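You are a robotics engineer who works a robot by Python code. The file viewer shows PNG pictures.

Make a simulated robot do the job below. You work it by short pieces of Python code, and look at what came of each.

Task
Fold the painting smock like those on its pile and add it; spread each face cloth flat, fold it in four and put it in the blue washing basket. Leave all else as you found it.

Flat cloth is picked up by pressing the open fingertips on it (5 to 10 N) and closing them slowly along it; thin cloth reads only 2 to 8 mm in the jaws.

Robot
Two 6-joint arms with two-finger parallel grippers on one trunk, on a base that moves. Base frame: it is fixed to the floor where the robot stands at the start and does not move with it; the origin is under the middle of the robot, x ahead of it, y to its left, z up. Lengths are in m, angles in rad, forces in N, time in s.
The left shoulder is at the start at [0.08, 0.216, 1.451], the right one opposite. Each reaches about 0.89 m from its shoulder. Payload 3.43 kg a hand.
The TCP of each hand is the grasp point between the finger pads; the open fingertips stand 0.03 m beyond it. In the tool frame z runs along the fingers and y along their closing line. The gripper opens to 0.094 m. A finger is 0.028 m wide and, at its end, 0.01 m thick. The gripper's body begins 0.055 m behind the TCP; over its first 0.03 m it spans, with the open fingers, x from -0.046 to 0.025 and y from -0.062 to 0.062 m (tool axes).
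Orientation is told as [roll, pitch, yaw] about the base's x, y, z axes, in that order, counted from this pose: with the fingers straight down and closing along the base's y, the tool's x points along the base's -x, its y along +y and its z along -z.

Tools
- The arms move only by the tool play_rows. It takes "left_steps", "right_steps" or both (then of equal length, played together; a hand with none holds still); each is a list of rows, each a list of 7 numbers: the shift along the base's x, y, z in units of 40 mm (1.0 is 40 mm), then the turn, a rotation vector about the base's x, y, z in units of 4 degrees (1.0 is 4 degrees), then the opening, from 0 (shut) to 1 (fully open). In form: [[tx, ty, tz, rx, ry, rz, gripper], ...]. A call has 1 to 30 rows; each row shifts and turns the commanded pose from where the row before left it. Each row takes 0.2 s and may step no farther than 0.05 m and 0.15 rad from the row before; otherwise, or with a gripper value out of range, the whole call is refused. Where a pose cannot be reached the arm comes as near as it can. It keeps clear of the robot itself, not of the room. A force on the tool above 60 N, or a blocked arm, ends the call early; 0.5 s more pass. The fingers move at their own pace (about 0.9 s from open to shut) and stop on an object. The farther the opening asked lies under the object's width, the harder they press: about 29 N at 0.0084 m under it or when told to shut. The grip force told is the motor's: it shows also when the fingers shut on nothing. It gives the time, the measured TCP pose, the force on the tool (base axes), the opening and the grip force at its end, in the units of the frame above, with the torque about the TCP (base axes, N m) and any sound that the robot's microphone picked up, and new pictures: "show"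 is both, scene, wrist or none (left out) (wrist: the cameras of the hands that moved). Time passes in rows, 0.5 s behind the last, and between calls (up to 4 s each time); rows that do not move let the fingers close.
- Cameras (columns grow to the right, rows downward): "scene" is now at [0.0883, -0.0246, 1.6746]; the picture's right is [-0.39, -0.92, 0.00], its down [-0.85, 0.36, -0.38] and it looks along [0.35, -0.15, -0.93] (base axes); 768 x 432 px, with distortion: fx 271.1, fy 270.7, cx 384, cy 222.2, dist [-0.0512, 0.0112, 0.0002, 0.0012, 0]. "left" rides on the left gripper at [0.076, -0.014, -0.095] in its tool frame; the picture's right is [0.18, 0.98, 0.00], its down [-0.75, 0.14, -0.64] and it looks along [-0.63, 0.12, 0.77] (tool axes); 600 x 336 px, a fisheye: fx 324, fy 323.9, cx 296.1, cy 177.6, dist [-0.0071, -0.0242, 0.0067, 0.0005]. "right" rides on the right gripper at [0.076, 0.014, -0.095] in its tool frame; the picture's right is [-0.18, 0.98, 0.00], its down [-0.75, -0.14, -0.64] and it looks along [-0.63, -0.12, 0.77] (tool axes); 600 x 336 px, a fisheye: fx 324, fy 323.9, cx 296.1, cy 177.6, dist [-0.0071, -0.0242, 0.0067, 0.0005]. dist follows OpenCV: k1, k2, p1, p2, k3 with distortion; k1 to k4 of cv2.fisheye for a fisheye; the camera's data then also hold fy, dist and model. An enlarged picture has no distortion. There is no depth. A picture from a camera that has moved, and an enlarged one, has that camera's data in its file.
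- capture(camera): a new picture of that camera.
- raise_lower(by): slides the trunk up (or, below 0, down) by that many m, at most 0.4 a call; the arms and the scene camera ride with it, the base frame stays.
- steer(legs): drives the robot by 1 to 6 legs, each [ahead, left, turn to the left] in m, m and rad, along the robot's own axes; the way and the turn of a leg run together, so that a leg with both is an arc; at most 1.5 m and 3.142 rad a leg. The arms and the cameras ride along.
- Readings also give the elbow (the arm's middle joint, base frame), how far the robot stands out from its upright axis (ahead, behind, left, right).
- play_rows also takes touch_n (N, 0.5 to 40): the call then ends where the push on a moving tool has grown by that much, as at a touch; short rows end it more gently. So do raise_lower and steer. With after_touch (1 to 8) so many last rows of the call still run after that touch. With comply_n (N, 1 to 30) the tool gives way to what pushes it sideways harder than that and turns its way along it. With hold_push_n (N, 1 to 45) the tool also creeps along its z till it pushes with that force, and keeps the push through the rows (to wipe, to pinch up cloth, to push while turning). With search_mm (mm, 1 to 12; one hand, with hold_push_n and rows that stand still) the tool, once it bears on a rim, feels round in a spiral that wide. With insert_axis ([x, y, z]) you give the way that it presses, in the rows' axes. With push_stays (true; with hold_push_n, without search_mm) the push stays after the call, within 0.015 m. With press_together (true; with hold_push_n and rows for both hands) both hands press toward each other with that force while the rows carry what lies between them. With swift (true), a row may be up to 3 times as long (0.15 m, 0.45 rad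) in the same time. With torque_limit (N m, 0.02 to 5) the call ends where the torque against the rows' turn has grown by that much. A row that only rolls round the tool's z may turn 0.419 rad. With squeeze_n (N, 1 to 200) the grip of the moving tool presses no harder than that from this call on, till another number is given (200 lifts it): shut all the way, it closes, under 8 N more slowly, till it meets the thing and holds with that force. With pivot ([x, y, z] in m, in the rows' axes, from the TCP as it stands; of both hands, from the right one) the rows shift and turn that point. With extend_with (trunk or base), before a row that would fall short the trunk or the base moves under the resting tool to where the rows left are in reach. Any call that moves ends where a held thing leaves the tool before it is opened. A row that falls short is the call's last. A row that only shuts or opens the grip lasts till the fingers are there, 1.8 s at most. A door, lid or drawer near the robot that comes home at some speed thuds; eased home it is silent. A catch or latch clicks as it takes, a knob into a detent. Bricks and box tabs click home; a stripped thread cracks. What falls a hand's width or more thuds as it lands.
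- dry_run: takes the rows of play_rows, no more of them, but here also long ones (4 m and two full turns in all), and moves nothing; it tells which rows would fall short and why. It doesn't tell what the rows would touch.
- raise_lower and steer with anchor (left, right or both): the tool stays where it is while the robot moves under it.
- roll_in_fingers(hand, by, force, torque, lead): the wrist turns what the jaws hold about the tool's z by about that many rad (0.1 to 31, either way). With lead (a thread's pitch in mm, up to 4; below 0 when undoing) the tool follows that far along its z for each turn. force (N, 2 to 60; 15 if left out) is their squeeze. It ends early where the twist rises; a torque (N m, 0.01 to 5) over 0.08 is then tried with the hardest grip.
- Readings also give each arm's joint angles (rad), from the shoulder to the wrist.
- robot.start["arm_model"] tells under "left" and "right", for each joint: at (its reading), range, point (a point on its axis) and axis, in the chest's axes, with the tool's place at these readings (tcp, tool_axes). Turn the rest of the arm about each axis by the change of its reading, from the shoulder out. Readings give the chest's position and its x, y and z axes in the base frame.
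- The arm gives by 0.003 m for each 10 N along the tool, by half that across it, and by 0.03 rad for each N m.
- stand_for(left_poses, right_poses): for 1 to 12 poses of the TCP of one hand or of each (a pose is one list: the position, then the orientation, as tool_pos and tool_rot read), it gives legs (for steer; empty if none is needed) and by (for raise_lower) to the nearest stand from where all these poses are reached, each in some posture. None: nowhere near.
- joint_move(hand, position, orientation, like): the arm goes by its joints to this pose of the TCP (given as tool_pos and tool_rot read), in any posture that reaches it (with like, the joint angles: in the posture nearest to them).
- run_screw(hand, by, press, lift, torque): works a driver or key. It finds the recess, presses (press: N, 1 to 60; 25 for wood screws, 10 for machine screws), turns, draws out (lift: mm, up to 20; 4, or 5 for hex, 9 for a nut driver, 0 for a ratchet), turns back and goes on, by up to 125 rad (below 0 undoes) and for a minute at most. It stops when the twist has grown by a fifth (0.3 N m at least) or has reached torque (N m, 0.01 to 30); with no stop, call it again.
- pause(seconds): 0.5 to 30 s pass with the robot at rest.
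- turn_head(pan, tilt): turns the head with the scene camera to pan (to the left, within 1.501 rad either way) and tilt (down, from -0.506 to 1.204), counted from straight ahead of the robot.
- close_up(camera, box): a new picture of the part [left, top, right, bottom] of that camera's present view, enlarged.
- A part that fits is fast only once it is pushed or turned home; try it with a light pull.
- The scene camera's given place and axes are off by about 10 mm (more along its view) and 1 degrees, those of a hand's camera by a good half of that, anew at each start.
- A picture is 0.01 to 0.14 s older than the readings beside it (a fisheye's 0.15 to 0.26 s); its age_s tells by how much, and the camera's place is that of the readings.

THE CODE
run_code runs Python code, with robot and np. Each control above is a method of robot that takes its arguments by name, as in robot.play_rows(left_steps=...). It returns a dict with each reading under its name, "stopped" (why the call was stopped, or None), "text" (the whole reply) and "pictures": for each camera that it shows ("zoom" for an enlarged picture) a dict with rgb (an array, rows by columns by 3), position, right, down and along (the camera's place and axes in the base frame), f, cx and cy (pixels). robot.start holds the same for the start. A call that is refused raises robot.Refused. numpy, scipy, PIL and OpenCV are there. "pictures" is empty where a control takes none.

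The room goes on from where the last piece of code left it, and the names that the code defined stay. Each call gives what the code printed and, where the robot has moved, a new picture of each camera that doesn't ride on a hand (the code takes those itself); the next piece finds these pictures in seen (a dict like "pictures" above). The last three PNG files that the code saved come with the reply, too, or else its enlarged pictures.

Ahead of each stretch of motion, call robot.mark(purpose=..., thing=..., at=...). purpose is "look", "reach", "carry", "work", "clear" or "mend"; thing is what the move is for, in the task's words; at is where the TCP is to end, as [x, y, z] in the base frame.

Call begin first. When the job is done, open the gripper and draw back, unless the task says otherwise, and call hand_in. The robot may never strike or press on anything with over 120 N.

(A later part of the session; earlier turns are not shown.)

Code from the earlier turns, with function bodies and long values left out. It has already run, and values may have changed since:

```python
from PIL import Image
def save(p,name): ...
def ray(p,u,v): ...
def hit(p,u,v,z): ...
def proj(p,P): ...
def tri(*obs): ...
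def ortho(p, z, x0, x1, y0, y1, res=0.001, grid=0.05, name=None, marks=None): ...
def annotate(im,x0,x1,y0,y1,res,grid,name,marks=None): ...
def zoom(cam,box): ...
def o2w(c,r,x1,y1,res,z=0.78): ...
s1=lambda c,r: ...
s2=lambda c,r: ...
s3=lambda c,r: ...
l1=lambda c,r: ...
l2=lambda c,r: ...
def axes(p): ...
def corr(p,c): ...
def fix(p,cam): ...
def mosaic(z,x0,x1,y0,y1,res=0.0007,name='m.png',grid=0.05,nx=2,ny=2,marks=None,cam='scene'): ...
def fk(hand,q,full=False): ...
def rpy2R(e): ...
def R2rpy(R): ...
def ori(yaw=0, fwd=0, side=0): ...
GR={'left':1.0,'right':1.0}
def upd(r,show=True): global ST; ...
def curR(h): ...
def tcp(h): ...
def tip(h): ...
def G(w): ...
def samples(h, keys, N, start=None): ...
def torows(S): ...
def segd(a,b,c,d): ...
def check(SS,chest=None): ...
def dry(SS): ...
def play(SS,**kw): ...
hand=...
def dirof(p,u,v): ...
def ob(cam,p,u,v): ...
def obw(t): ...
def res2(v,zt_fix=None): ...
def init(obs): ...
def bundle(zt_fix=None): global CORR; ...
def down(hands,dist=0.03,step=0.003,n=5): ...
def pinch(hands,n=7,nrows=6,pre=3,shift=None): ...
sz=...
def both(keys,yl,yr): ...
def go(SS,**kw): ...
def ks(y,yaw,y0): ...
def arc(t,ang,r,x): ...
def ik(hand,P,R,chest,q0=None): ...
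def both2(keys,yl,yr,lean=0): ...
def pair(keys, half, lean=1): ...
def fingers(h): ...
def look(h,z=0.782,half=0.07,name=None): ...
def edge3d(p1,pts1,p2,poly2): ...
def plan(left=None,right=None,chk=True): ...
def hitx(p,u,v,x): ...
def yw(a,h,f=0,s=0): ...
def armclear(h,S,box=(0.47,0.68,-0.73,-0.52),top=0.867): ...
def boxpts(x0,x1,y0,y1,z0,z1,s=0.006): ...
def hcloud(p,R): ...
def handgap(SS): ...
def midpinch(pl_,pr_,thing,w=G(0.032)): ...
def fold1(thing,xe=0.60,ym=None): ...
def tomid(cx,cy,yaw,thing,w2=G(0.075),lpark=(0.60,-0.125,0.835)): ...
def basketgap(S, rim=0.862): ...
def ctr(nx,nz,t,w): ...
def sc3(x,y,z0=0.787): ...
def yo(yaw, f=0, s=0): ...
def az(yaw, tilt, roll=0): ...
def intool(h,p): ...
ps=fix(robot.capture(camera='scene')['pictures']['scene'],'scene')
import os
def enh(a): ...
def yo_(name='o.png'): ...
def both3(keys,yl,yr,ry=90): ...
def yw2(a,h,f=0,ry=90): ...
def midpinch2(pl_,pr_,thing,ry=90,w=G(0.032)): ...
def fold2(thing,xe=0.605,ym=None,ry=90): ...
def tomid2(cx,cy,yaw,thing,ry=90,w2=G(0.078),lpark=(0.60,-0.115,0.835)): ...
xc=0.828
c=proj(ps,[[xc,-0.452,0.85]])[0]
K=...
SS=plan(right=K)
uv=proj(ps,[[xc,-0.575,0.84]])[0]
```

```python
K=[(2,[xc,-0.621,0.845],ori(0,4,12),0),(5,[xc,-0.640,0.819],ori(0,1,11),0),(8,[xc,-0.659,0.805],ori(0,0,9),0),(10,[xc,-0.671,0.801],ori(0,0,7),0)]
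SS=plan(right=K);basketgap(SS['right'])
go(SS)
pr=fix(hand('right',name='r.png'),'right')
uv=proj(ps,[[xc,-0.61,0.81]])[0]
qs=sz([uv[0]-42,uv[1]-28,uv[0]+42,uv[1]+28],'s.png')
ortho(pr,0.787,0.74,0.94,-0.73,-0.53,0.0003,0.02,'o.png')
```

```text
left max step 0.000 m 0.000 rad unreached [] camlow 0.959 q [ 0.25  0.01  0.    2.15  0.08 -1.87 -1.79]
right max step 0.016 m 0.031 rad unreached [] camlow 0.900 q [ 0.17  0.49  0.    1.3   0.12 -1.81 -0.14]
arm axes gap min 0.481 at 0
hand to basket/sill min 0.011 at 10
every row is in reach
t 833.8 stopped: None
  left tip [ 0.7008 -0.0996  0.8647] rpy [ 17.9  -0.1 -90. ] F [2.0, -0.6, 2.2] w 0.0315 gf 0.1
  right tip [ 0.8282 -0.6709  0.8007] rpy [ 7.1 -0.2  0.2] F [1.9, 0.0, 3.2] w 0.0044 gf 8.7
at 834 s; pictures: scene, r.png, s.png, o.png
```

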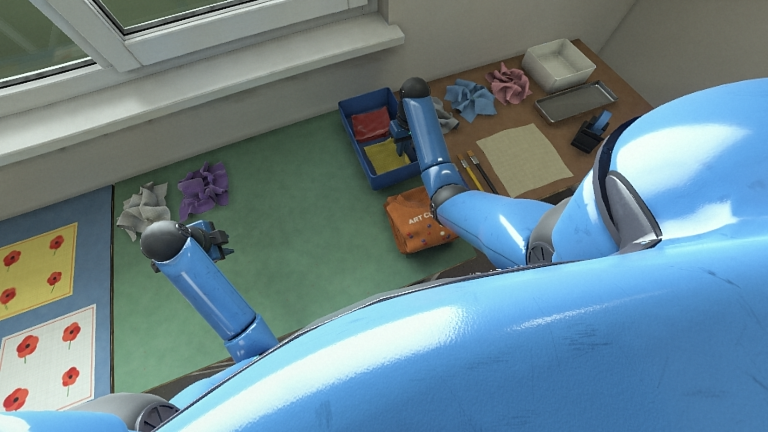

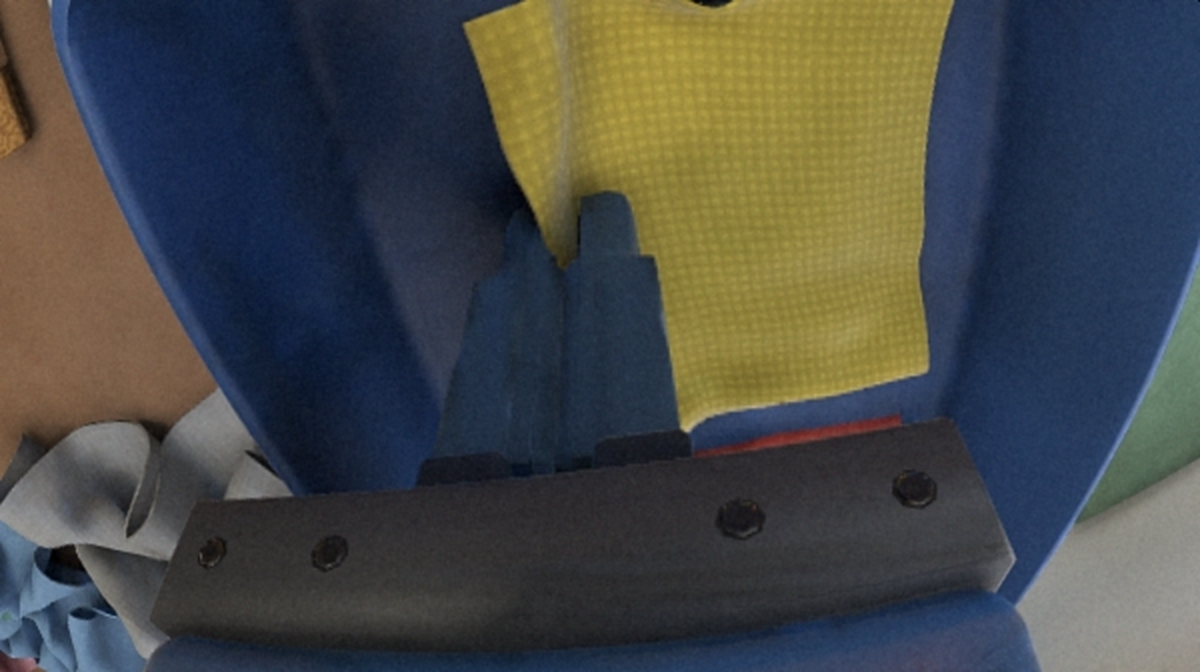

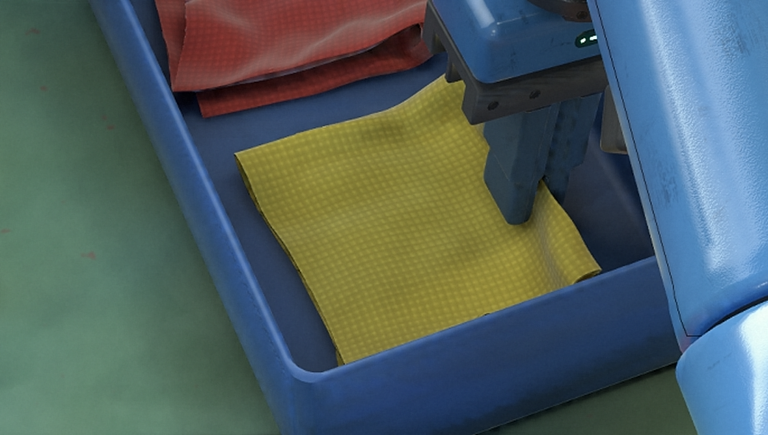

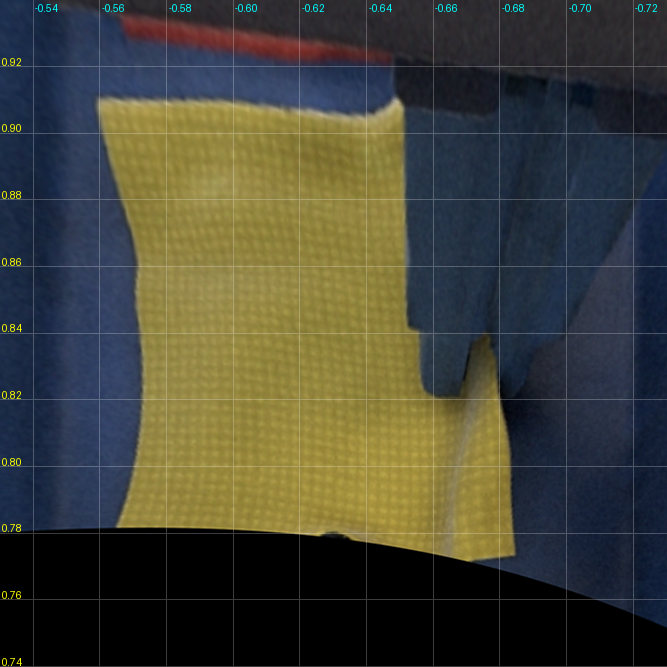

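```python
import inspect
print(tip('right'), tip('left'), GR)
```

```text
[ 0.82820795 -0.67088919  0.80073058] [ 0.70080887 -0.09955898  0.86474841] {'left': 0.3404255319148936, 'right': 0.0}
at 834 s; pictures: none, as the robot has not moved
```

```python
xc=0.828
R=[(3,[xc,-0.673,0.802],ori(0,0,7),G(0.022)),(6,[xc,-0.677,0.808],ori(0,0,6),G(0.024)),(10,[xc,-0.674,0.838],ori(0,4,4),G(0.024)),(14,[xc-0.004,-0.655,0.885],ori(0,13,2),G(0.026))]
SS=plan(right=R)
basketgap(SS['right'])
robot.mark(purpose='clear',thing='yellow face cloth',at=[xc-0.01,-0.655,0.915])
go(SS)
hand('right',name='r.png')
ps=fix(robot.capture(camera='scene')['pictures']['scene'],'scene')
Image.fromarray(ps['rgb']).resize((1536,864),Image.LANCZOS).save('s.png')
```

```text
left max step 0.000 m 0.000 rad unreached [] camlow 0.959 q [ 0.25  0.01  0.    2.15  0.08 -1.87 -1.79]
right max step 0.017 m 0.054 rad unreached [] camlow 0.899 q [ 0.11  0.39  0.    1.73  0.06 -1.9  -0.09]
arm axes gap min 0.479 at 14
hand to basket/sill min 0.007 at 5
every row is in reach
t 837.1 stopped: None
  left tip [ 0.7008 -0.0997  0.8647] rpy [ 17.9  -0.1 -90. ] F [1.9, -0.6, 2.2] w 0.0315 gf 0.0
  right tip [ 0.8241 -0.6546  0.8852] rpy [  2.1 -12.8  -0.3] F [2.2, 0.5, 1.7] w 0.0255 gf 0.0
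at 837 s; pictures: scene, r.png, s.png
```

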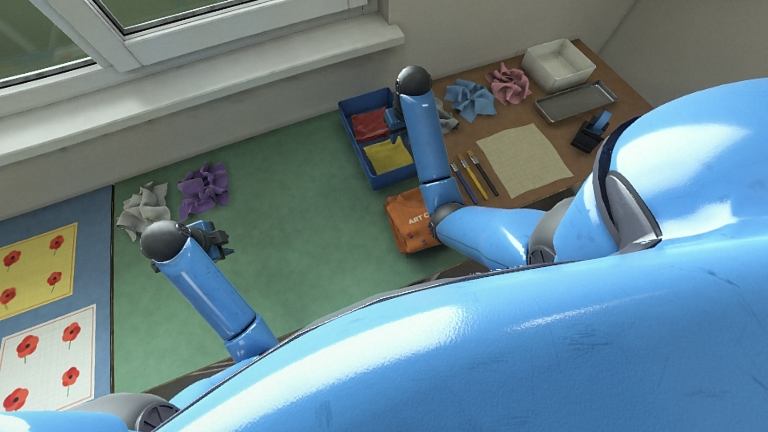

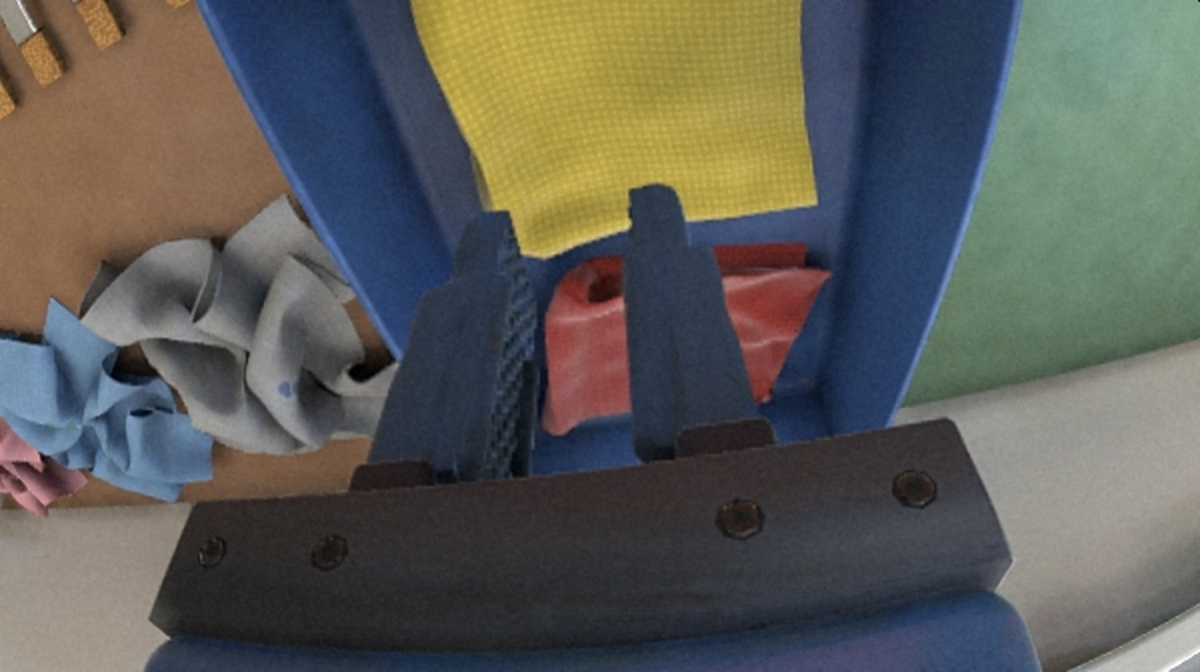

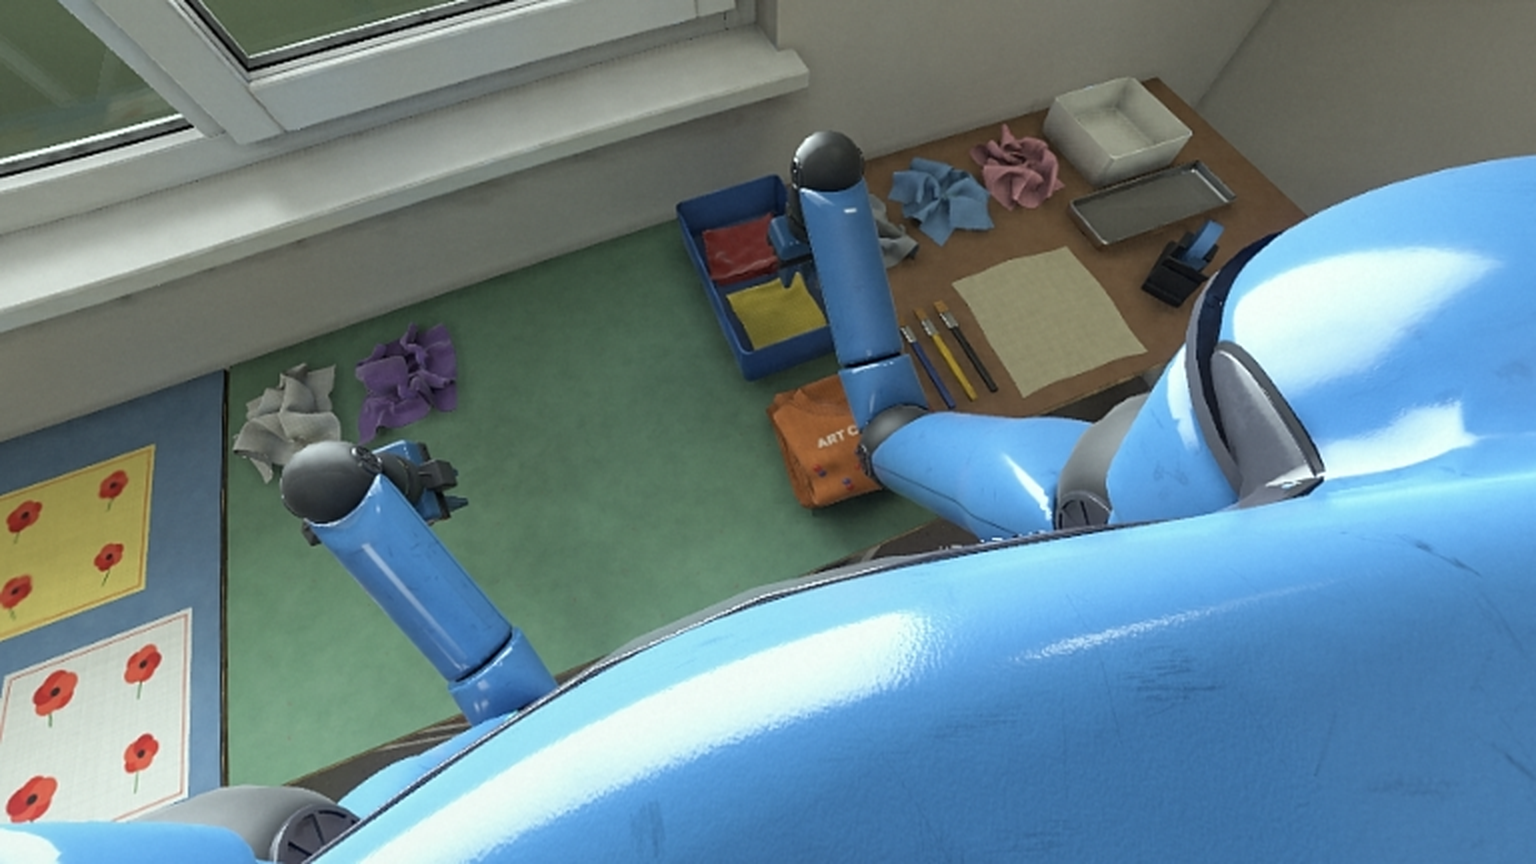

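```python
sz([335,85,425,195],'b.png','scene')
sz([105,150,245,250],'pw.png','scene')
im,zz=mosaic(0.785,0.80,1.12,-0.16,0.30,0.0004,'m.png',0.02)
```

```text
at 837 s; pictures: b.png, pw.png, m.png
```

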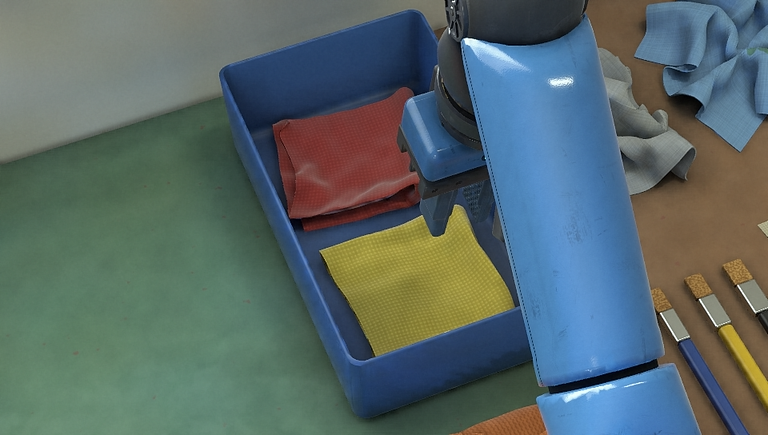

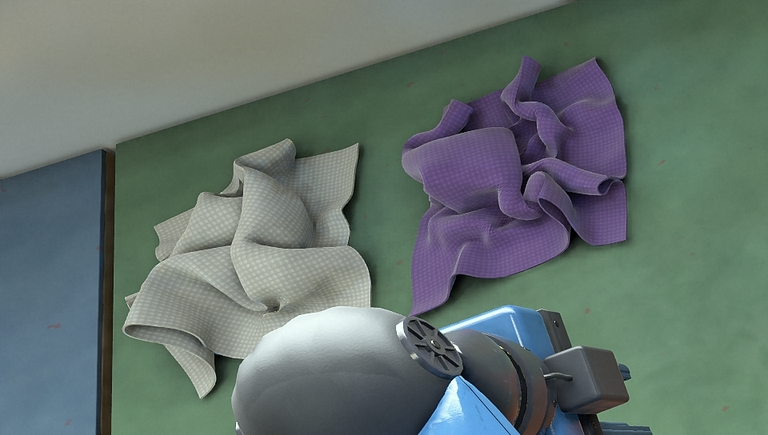

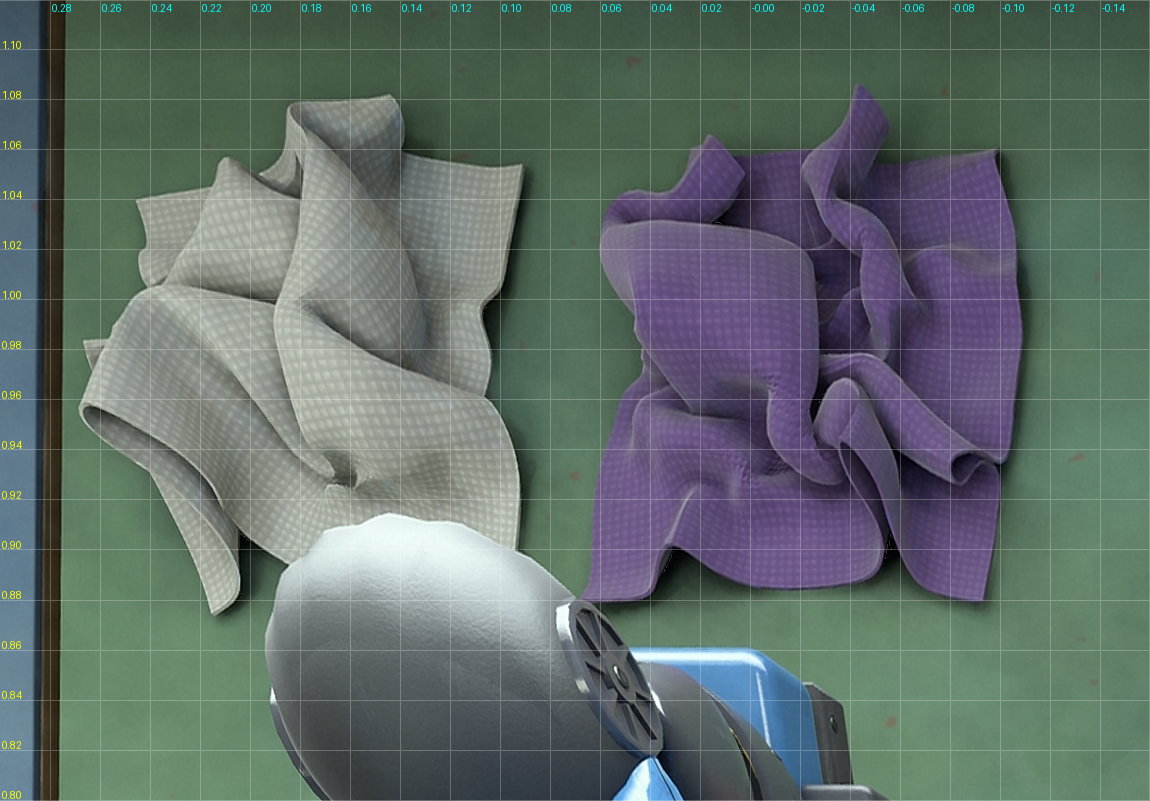

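```python
zA=[fix(zoom('scene',[170,155,235,225]),'scene'),fix(zoom('scene',[110,175,180,245]),'scene')]
psA=ps
robot.mark(purpose='reach',thing='purple face cloth',at=[0.82,-0.315,0.915])
r=upd(robot.steer(legs=[[0,0.335,0]]))
print({k:v for k,v in r.items() if 'base' in k or 'chest' in k})
ps=fix(robot.capture(camera='scene')['pictures']['scene'],'scene')
im,zz=mosaic(0.785,0.80,1.12,-0.16,0.30,0.0004,'m.png',0.02)
```

```text
t 840.0 stopped: None
  left tip [0.6967 0.2521 0.8644] rpy [ 17.9  -0.2 -89.4] F [0.9, 0.0, 1.8] w 0.0315 gf 0.0
  right tip [ 0.8253 -0.3016  0.8857] rpy [  2.  -12.8   0.3] F [1.3, 0.6, 2.5] w 0.0255 gf 0.0
{'chest position': [0.2322, -0.0478, 1.3018], 'chest axes': [[1.0, 0.0082, -0.0002], [-0.0082, 1.0, -0.001], [0.0002, 0.001, 1.0]]}
at 840 s; pictures: scene, m.png
```

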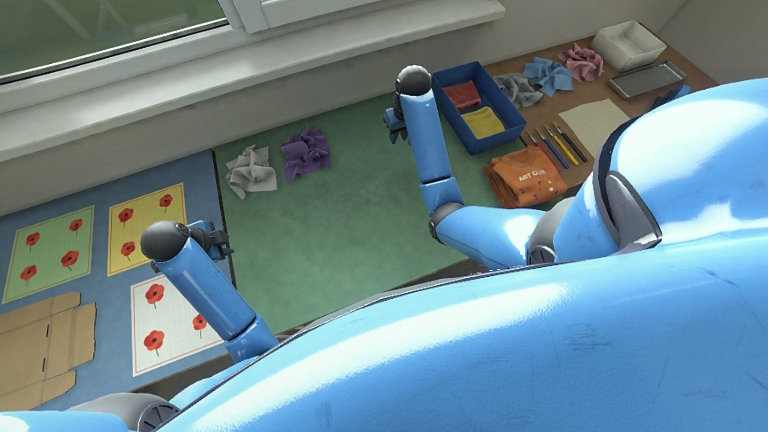

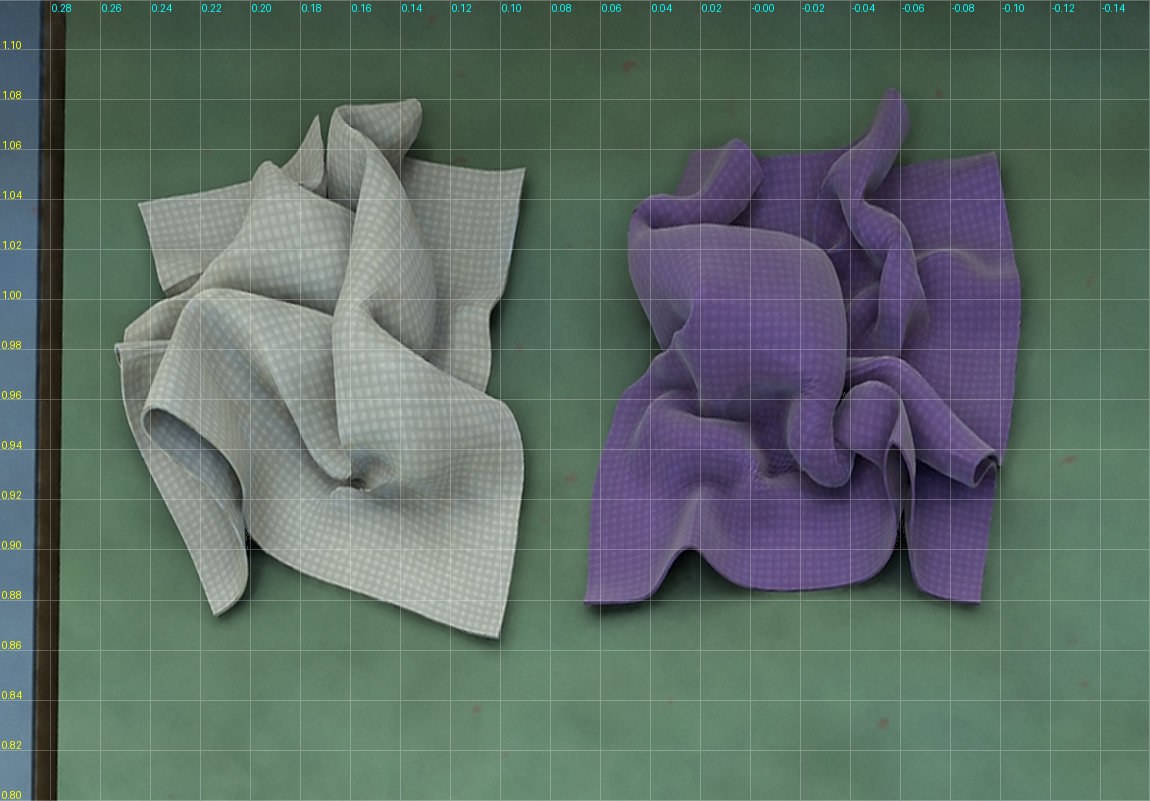

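```python
import linecache
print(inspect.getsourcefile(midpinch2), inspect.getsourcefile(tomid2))
ks=[k for k in linecache.cache if k.startswith('<')]
print(len(ks),ks[-5:])
uv=proj(ps,[[0.88,0.066,0.782],[0.88,-0.092,0.782]]);print(uv)
sz([275,150,340,190],'pc.png','scene')
```

```text
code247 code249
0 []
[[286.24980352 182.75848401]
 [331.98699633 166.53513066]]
at 840 s; pictures: pc.png
```

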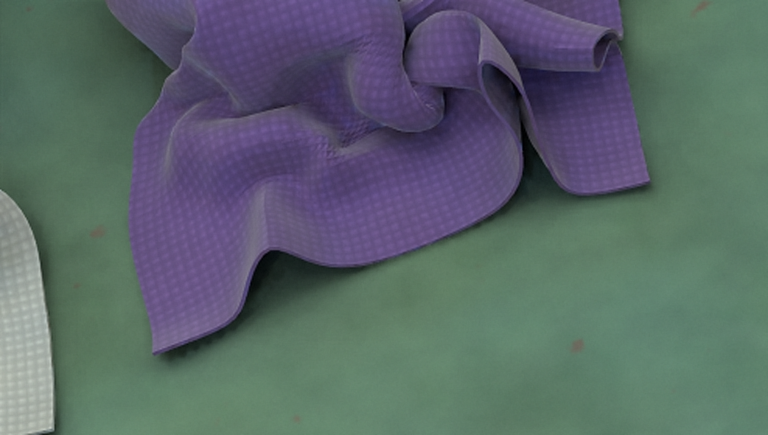

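```python
ks=sorted([k for k in linecache.cache if k.startswith('code')],key=lambda s:int(s[4:]))
w=G(0.032)
L=[(6,[0.80,0.155,0.86],ori(-90,12,-1),w),(11,[0.868,0.075,0.822],ori(-90,5,-2),w),(14,[0.883,0.061,0.799],ori(-90,3,-2),w)]
R_=[(6,[0.842,-0.205,0.868],ori(42,10,1),w),(11,[0.872,-0.10,0.824],ori(83,5,2),w),(14,[0.883,-0.083,0.799],ori(90,3,2),w)]
SS=plan(left=L,right=R_);handgap(SS);r=dry(SS)
```

```text
left max step 0.027 m 0.024 rad unreached [] camlow 0.896 q [-0.17  0.65  0.    1.04  0.03 -1.62 -1.39]
right max step 0.023 m 0.143 rad unreached [] camlow 0.896 q [-0.3   0.71  0.    0.91  0.02 -1.57 -1.27]
arm axes gap min 0.150 at 17
hand gap min 0.033 at 17
every row is in reach
at 840 s; pictures: scene
```

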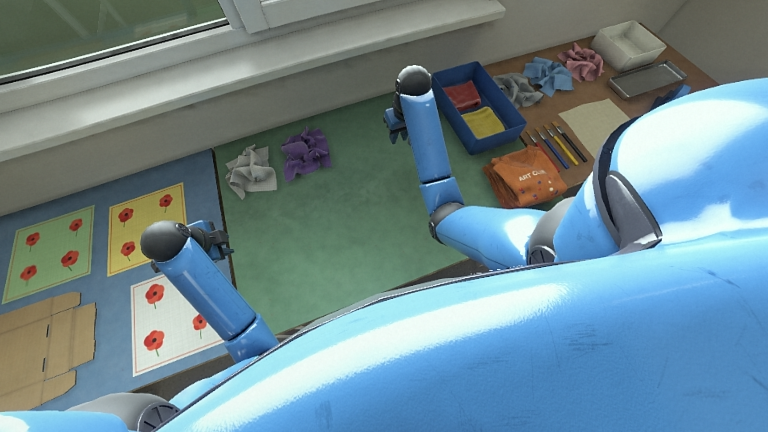

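```python
robot.mark(purpose='reach',thing='purple face cloth',at=[0.883,-0.083,0.812])
go(SS)
def look2(z=0.783,half=0.06):
    a=look('left',z=z,half=half,name='ol.png');b=look('right',z=z,half=half,name='or.png')
    A=Image.open('ol.png').resize((700,700));B=Image.open('or.png').resize((700,700));C=Image.new('RGB',(1400,700));C.paste(A,(0,0));C.paste(B,(700,0));C.save('c.png');os.remove('ol.png');os.remove('or.png')
    return a,b
pl,pr=look2()
Image.fromarray(pl['rgb']).resize((1200,672),Image.LANCZOS).save('l.png');Image.fromarray(pr['rgb']).resize((1200,672),Image.LANCZOS).save('r.png')
```

```text
every row is in reach
t 843.7 stopped: None
  left tip [0.883  0.0601 0.7993] rpy [  2.9  -1.7 -90.1] F [0.8, 0.4, 0.9] w 0.0315 gf 0.1
  right tip [ 0.8831 -0.084   0.7985] rpy [-3.1 -2.  90. ] F [2.5, 1.2, 1.3] w 0.0315 gf 0.0
at 844 s; pictures: scene, c.png, l.png, r.png
```

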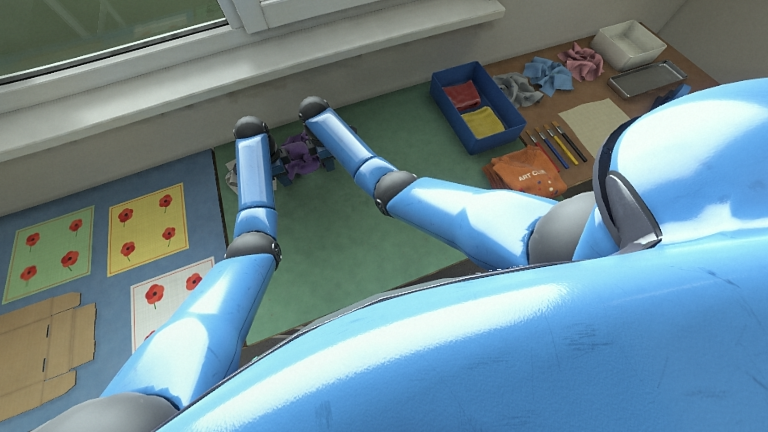

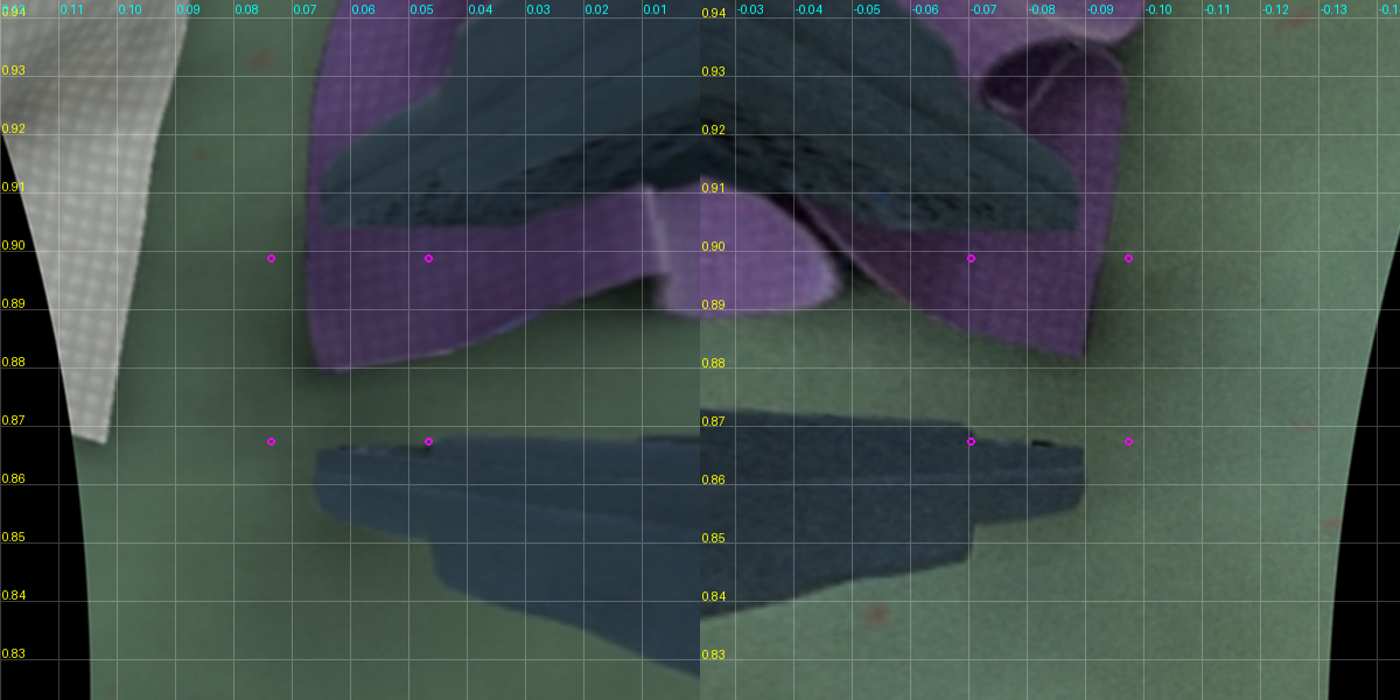

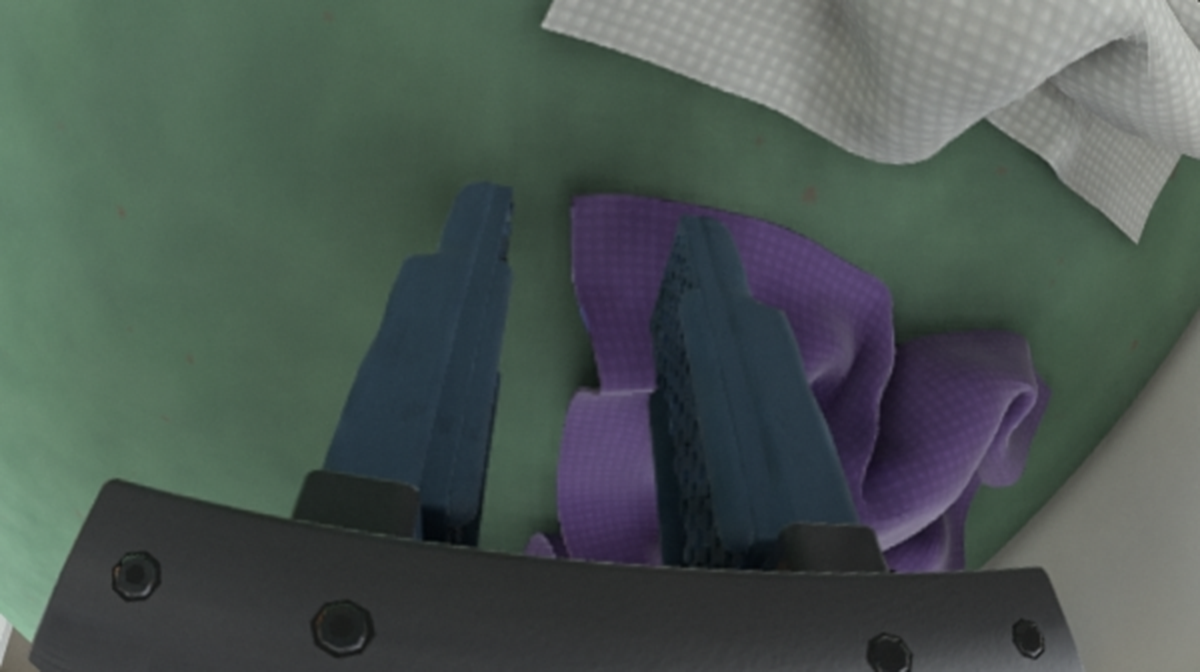

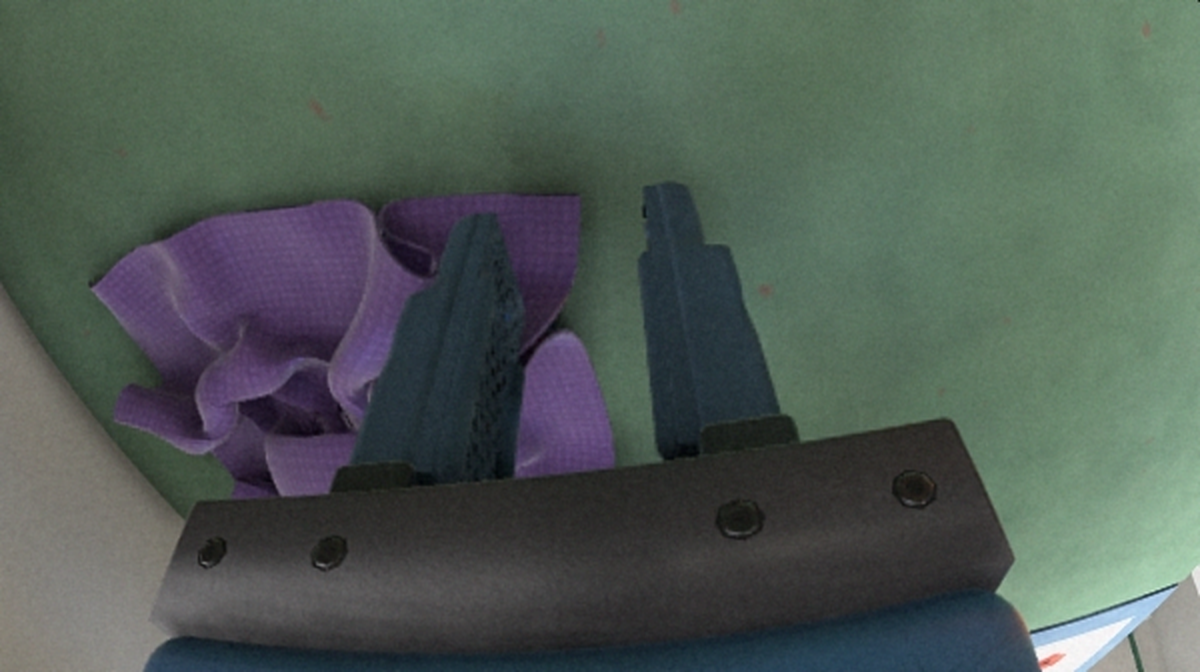

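```python
SS=plan(left=[(3,[0.884,0.059,0.7845],ori(-90,2.5,-1),w)],right=[(3,[0.886,-0.0825,0.7845],ori(90,2.5,1),w)]);handgap(SS)
go(SS)
robot.mark(purpose='work',thing='purple face cloth',at=[0.885,-0.0825,0.811])
pinch(['left','right'],n=7,nrows=5,pre=2)
ql=sz([240,60,360,160],'l.png','left');qr=sz([225,60,345,160],'r.png','right')
```

```text
left max step 0.007 m 0.007 rad unreached [] camlow 0.883 q [-0.18  0.66  0.    0.96  0.01 -1.58 -1.39]
right max step 0.007 m 0.010 rad unreached [] camlow 0.883 q [-0.31  0.75  0.    0.8   0.   -1.51 -1.26]
arm axes gap min 0.144 at 3
hand gap min 0.026 at 3
every row is in reach
t 844.7 stopped: None
  left tip [0.8844 0.0588 0.7846] rpy [  2.7  -1.1 -90.1] F [-0.6, -0.2, 1.1] w 0.0315 gf 0.1
  right tip [ 0.8859 -0.0823  0.7848] rpy [-2.2 -0.8 89.9] F [3.0, -0.2, 1.6] w 0.0315 gf 0.0
t 852.5 stopped: None
  left tip [0.8851 0.0585 0.781 ] rpy [  2.8  -1.1 -90. ] F [-1.1, -0.4, 6.3] w 0.0073 gf 3.5
  right tip [ 0.8862 -0.0816  0.7822] rpy [-2.8 -1.2 89.9] F [0.9, 0.5, 7.2] w 0.0081 gf 6.0
at 853 s; pictures: scene, l.png, r.png
```

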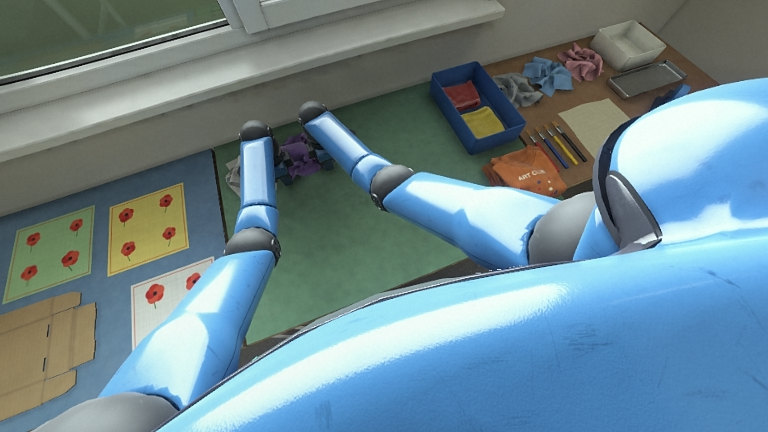

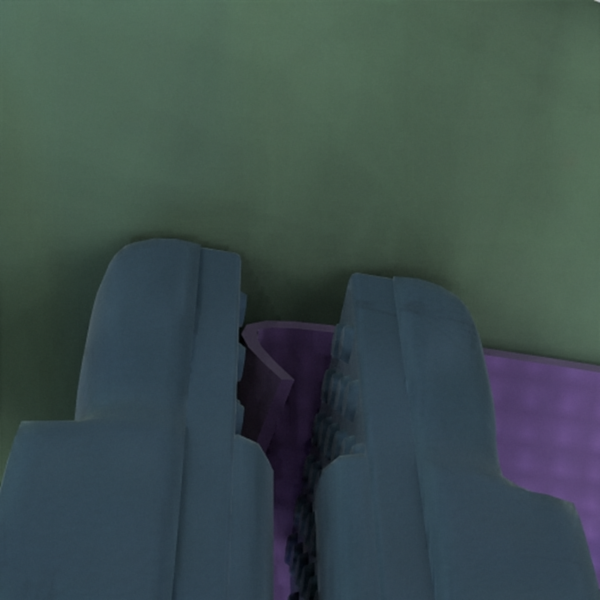

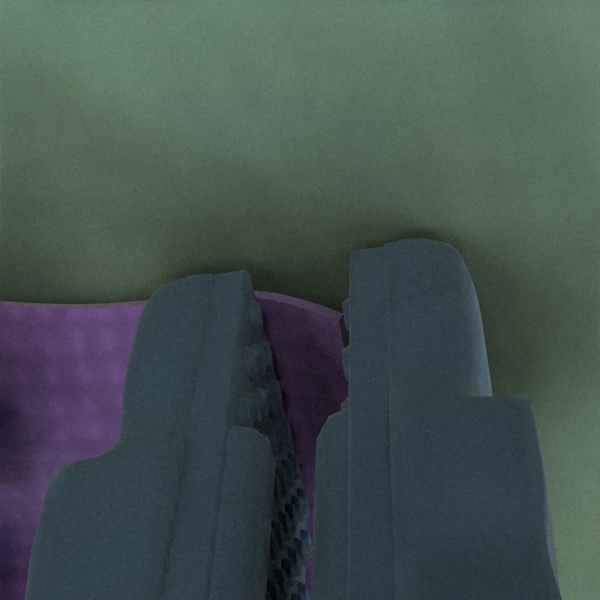

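```python
r=robot.capture(camera='left');print(r['text'][:900])
ql=sz([240,60,360,160],'l.png','left');qr=sz([225,60,345,160],'r.png','right')
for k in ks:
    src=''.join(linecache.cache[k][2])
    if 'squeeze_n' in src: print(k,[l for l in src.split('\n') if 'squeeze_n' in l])
```

```text
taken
at 853 s; pictures: l.png, r.png
```

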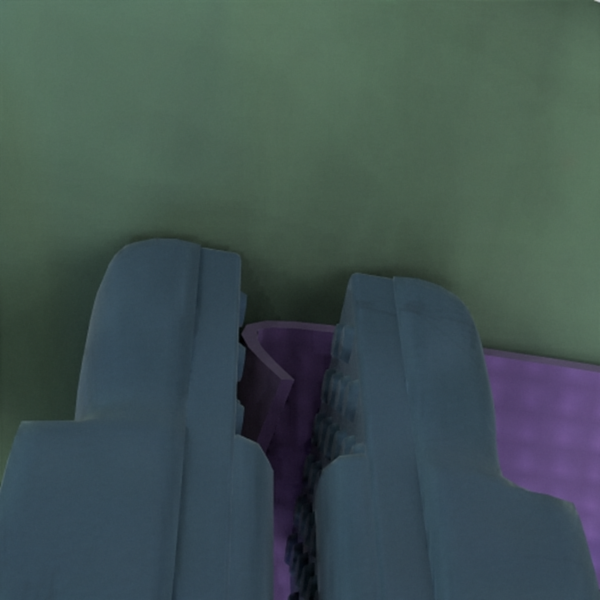

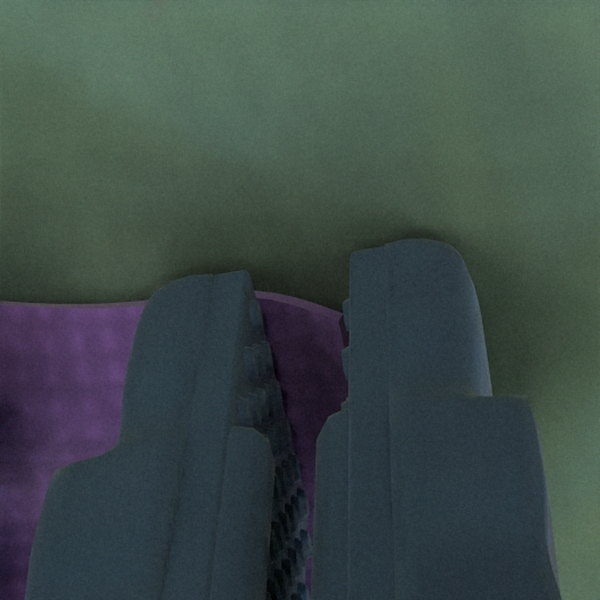

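```python
l,r_=tip('left'),tip('right')
SS=plan(left=[(2,l+[0,0,0.0005],curR('left'),0),(4,l+[0,0,0.004],curR('left'),0),(7,[0.884,0.06,0.815],ori(-90,6,-1),0)],
        right=[(2,r_+[0,0,0.0005],curR('right'),0),(4,r_+[0,0,0.004],curR('right'),0),(7,[0.885,-0.086,0.815],ori(90,6,1),0)]);handgap(SS)
robot.mark(purpose='work',thing='purple face cloth',at=[0.834,-0.13,1.09])
go(SS)
pl=fix(hand('left',name='l.png'),'left');pr=fix(hand('right',name='r.png'),'right')
```

```text
left max step 0.014 m 0.027 rad unreached [] camlow 0.879 q [-0.18  0.62  0.    1.14 -0.   -1.65 -1.39]
right max step 0.013 m 0.027 rad unreached [] camlow 0.880 q [-0.31  0.68  0.    1.02 -0.01 -1.6  -1.26]
arm axes gap min 0.144 at 0
hand gap min 0.025 at 0
every row is in reach
t 854.4 stopped: stopped in row 7 (right hand): the held thing left the tool; the commanded pose is now the measured one
  left tip [0.8839 0.0609 0.8096] rpy [  5.3  -1.2 -90. ] F [0.3, 1.3, 1.5] w 0.0018 gf 21.7
  right tip [ 0.8854 -0.0863  0.8094] rpy [-5.3 -0.9 90. ] F [0.8, 0.3, 1.3] w 0.0 gf 17.2
['stopped in row 7 (right hand): the held thing left the tool; the commanded pose is now the measured one']
at 854 s; pictures: scene, l.png, r.png
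```

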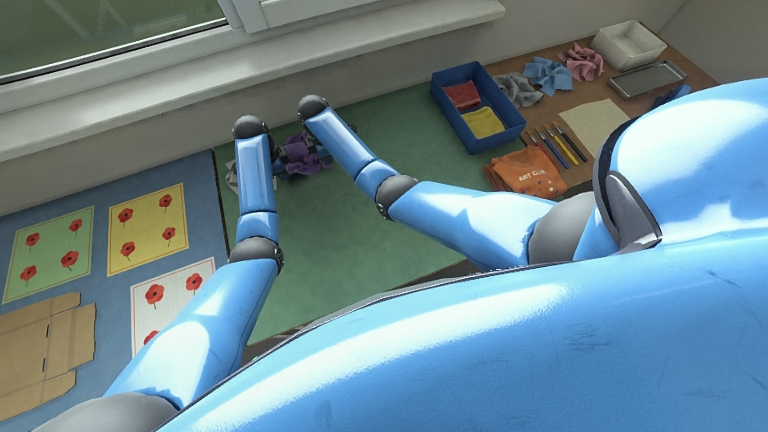

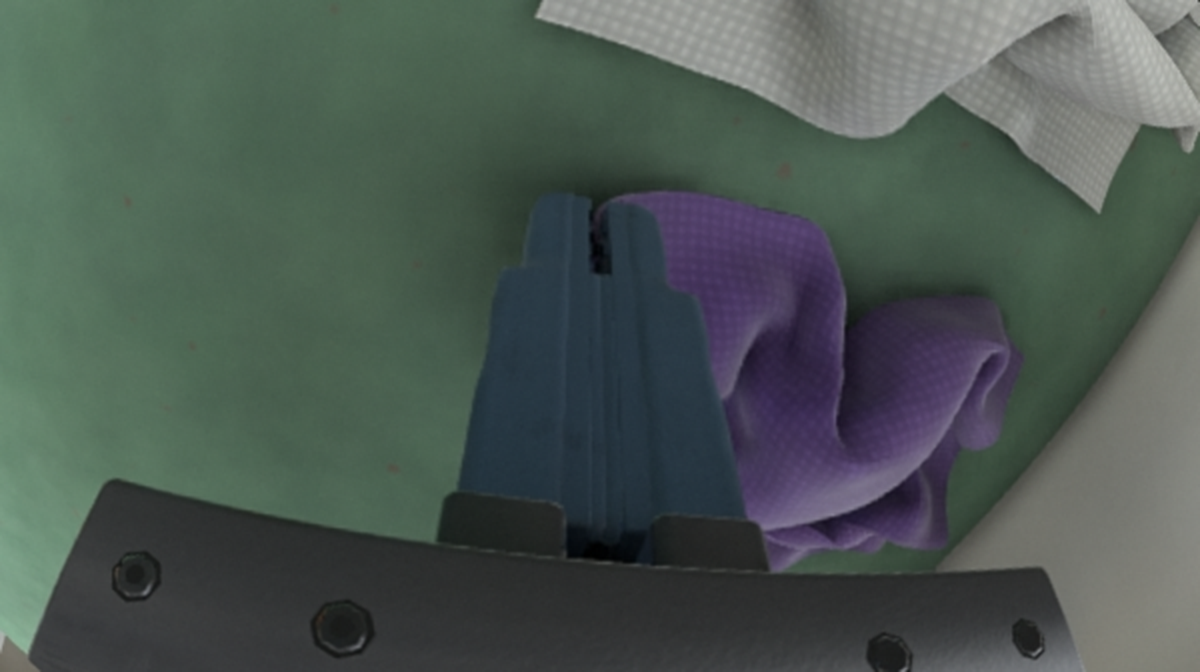

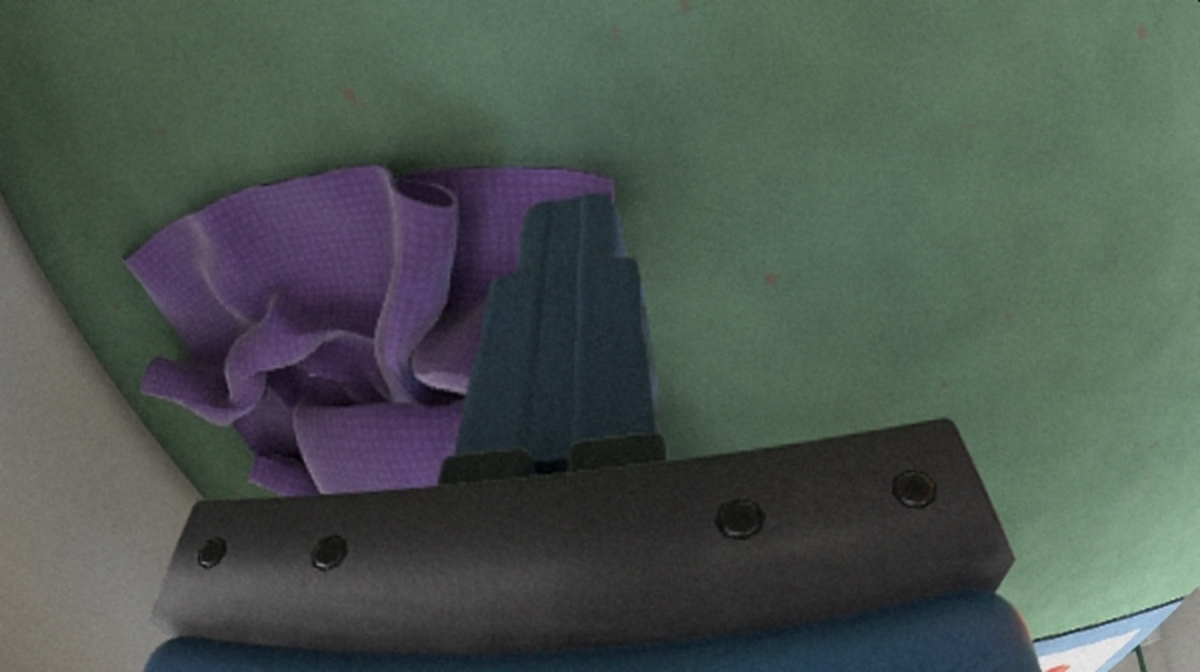

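```python
print(hit(pr,613/2,178/2,0.7825),hit(pr,520/2,166/2,0.7825))
p=look('right',z=0.7825,half=0.06)
c=proj(ps,[[0.89,-0.06,0.79]])[0];qs=sz([c[0]-24,c[1]-16,c[0]+24,c[1]+16],'s.png')
```

```text
[ 0.87741959 -0.08996781  0.7825    ] [ 0.90061236 -0.09695989  0.7825    ]
at 854 s; pictures: or.png, s.png
```

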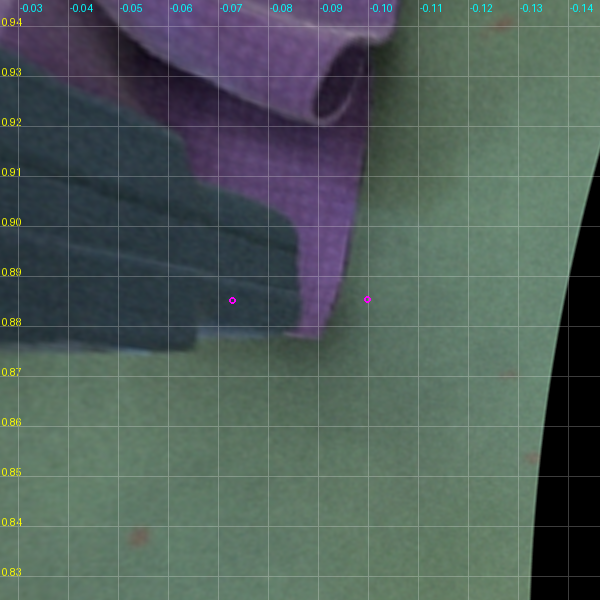

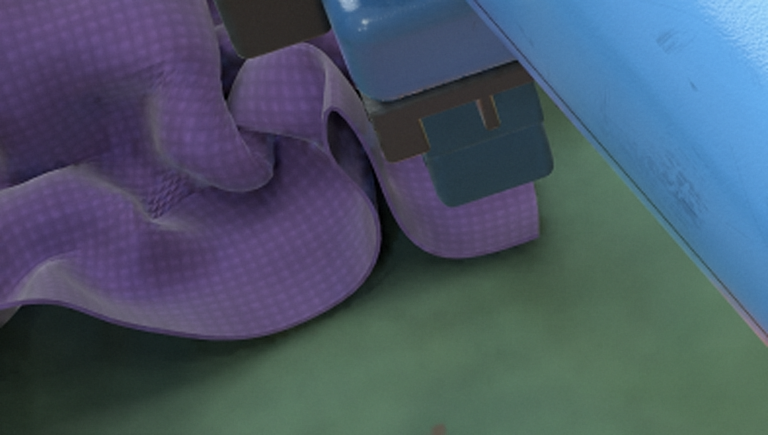

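```python
SS=plan(right=[(3,[0.886,-0.0855,0.802],ori(88,4.5,1),w),(6,[0.886,-0.085,0.7845],ori(87,3.5,1),w)]);handgap(SS)
robot.mark(purpose='mend',thing='purple face cloth',at=[0.884,-0.085,0.811])
go(SS)
p=look('right',z=0.7825,half=0.05)
pinch(['right'],n=8,nrows=6,pre=2)
qr=sz([225,60,345,160],'r.png','right')
```

```text
left max step 0.000 m 0.000 rad unreached [] camlow 0.907 q [-0.18  0.61  0.    1.12  0.   -1.64 -1.39]
right max step 0.008 m 0.016 rad unreached [] camlow 0.883 q [-0.3   0.72  0.    0.85 -0.   -1.51 -1.21]
arm axes gap min 0.150 at 6
hand gap min 0.030 at 6
every row is in reach
t 856.0 stopped: None
  left tip [0.8836 0.0608 0.8098] rpy [  5.4  -1.2 -90. ] F [0.8, 0.2, 0.8] w 0.0018 gf 21.4
  right tip [ 0.8853 -0.0848  0.7849] rpy [-3.5 -0.9 87.2] F [0.0, 1.1, -1.3] w 0.032 gf 0.0
t 863.1 stopped: None
  left tip [0.8829 0.0608 0.8104] rpy [  5.4  -1.2 -90. ] F [1.3, 0.1, -0.8] w 0.0018 gf 21.4
  right tip [ 0.8867 -0.0844  0.7817] rpy [-3.6 -1.1 87. ] F [1.6, 0.1, 8.2] w 0.0057 gf 4.5
at 863 s; pictures: scene, or.png, r.png
```

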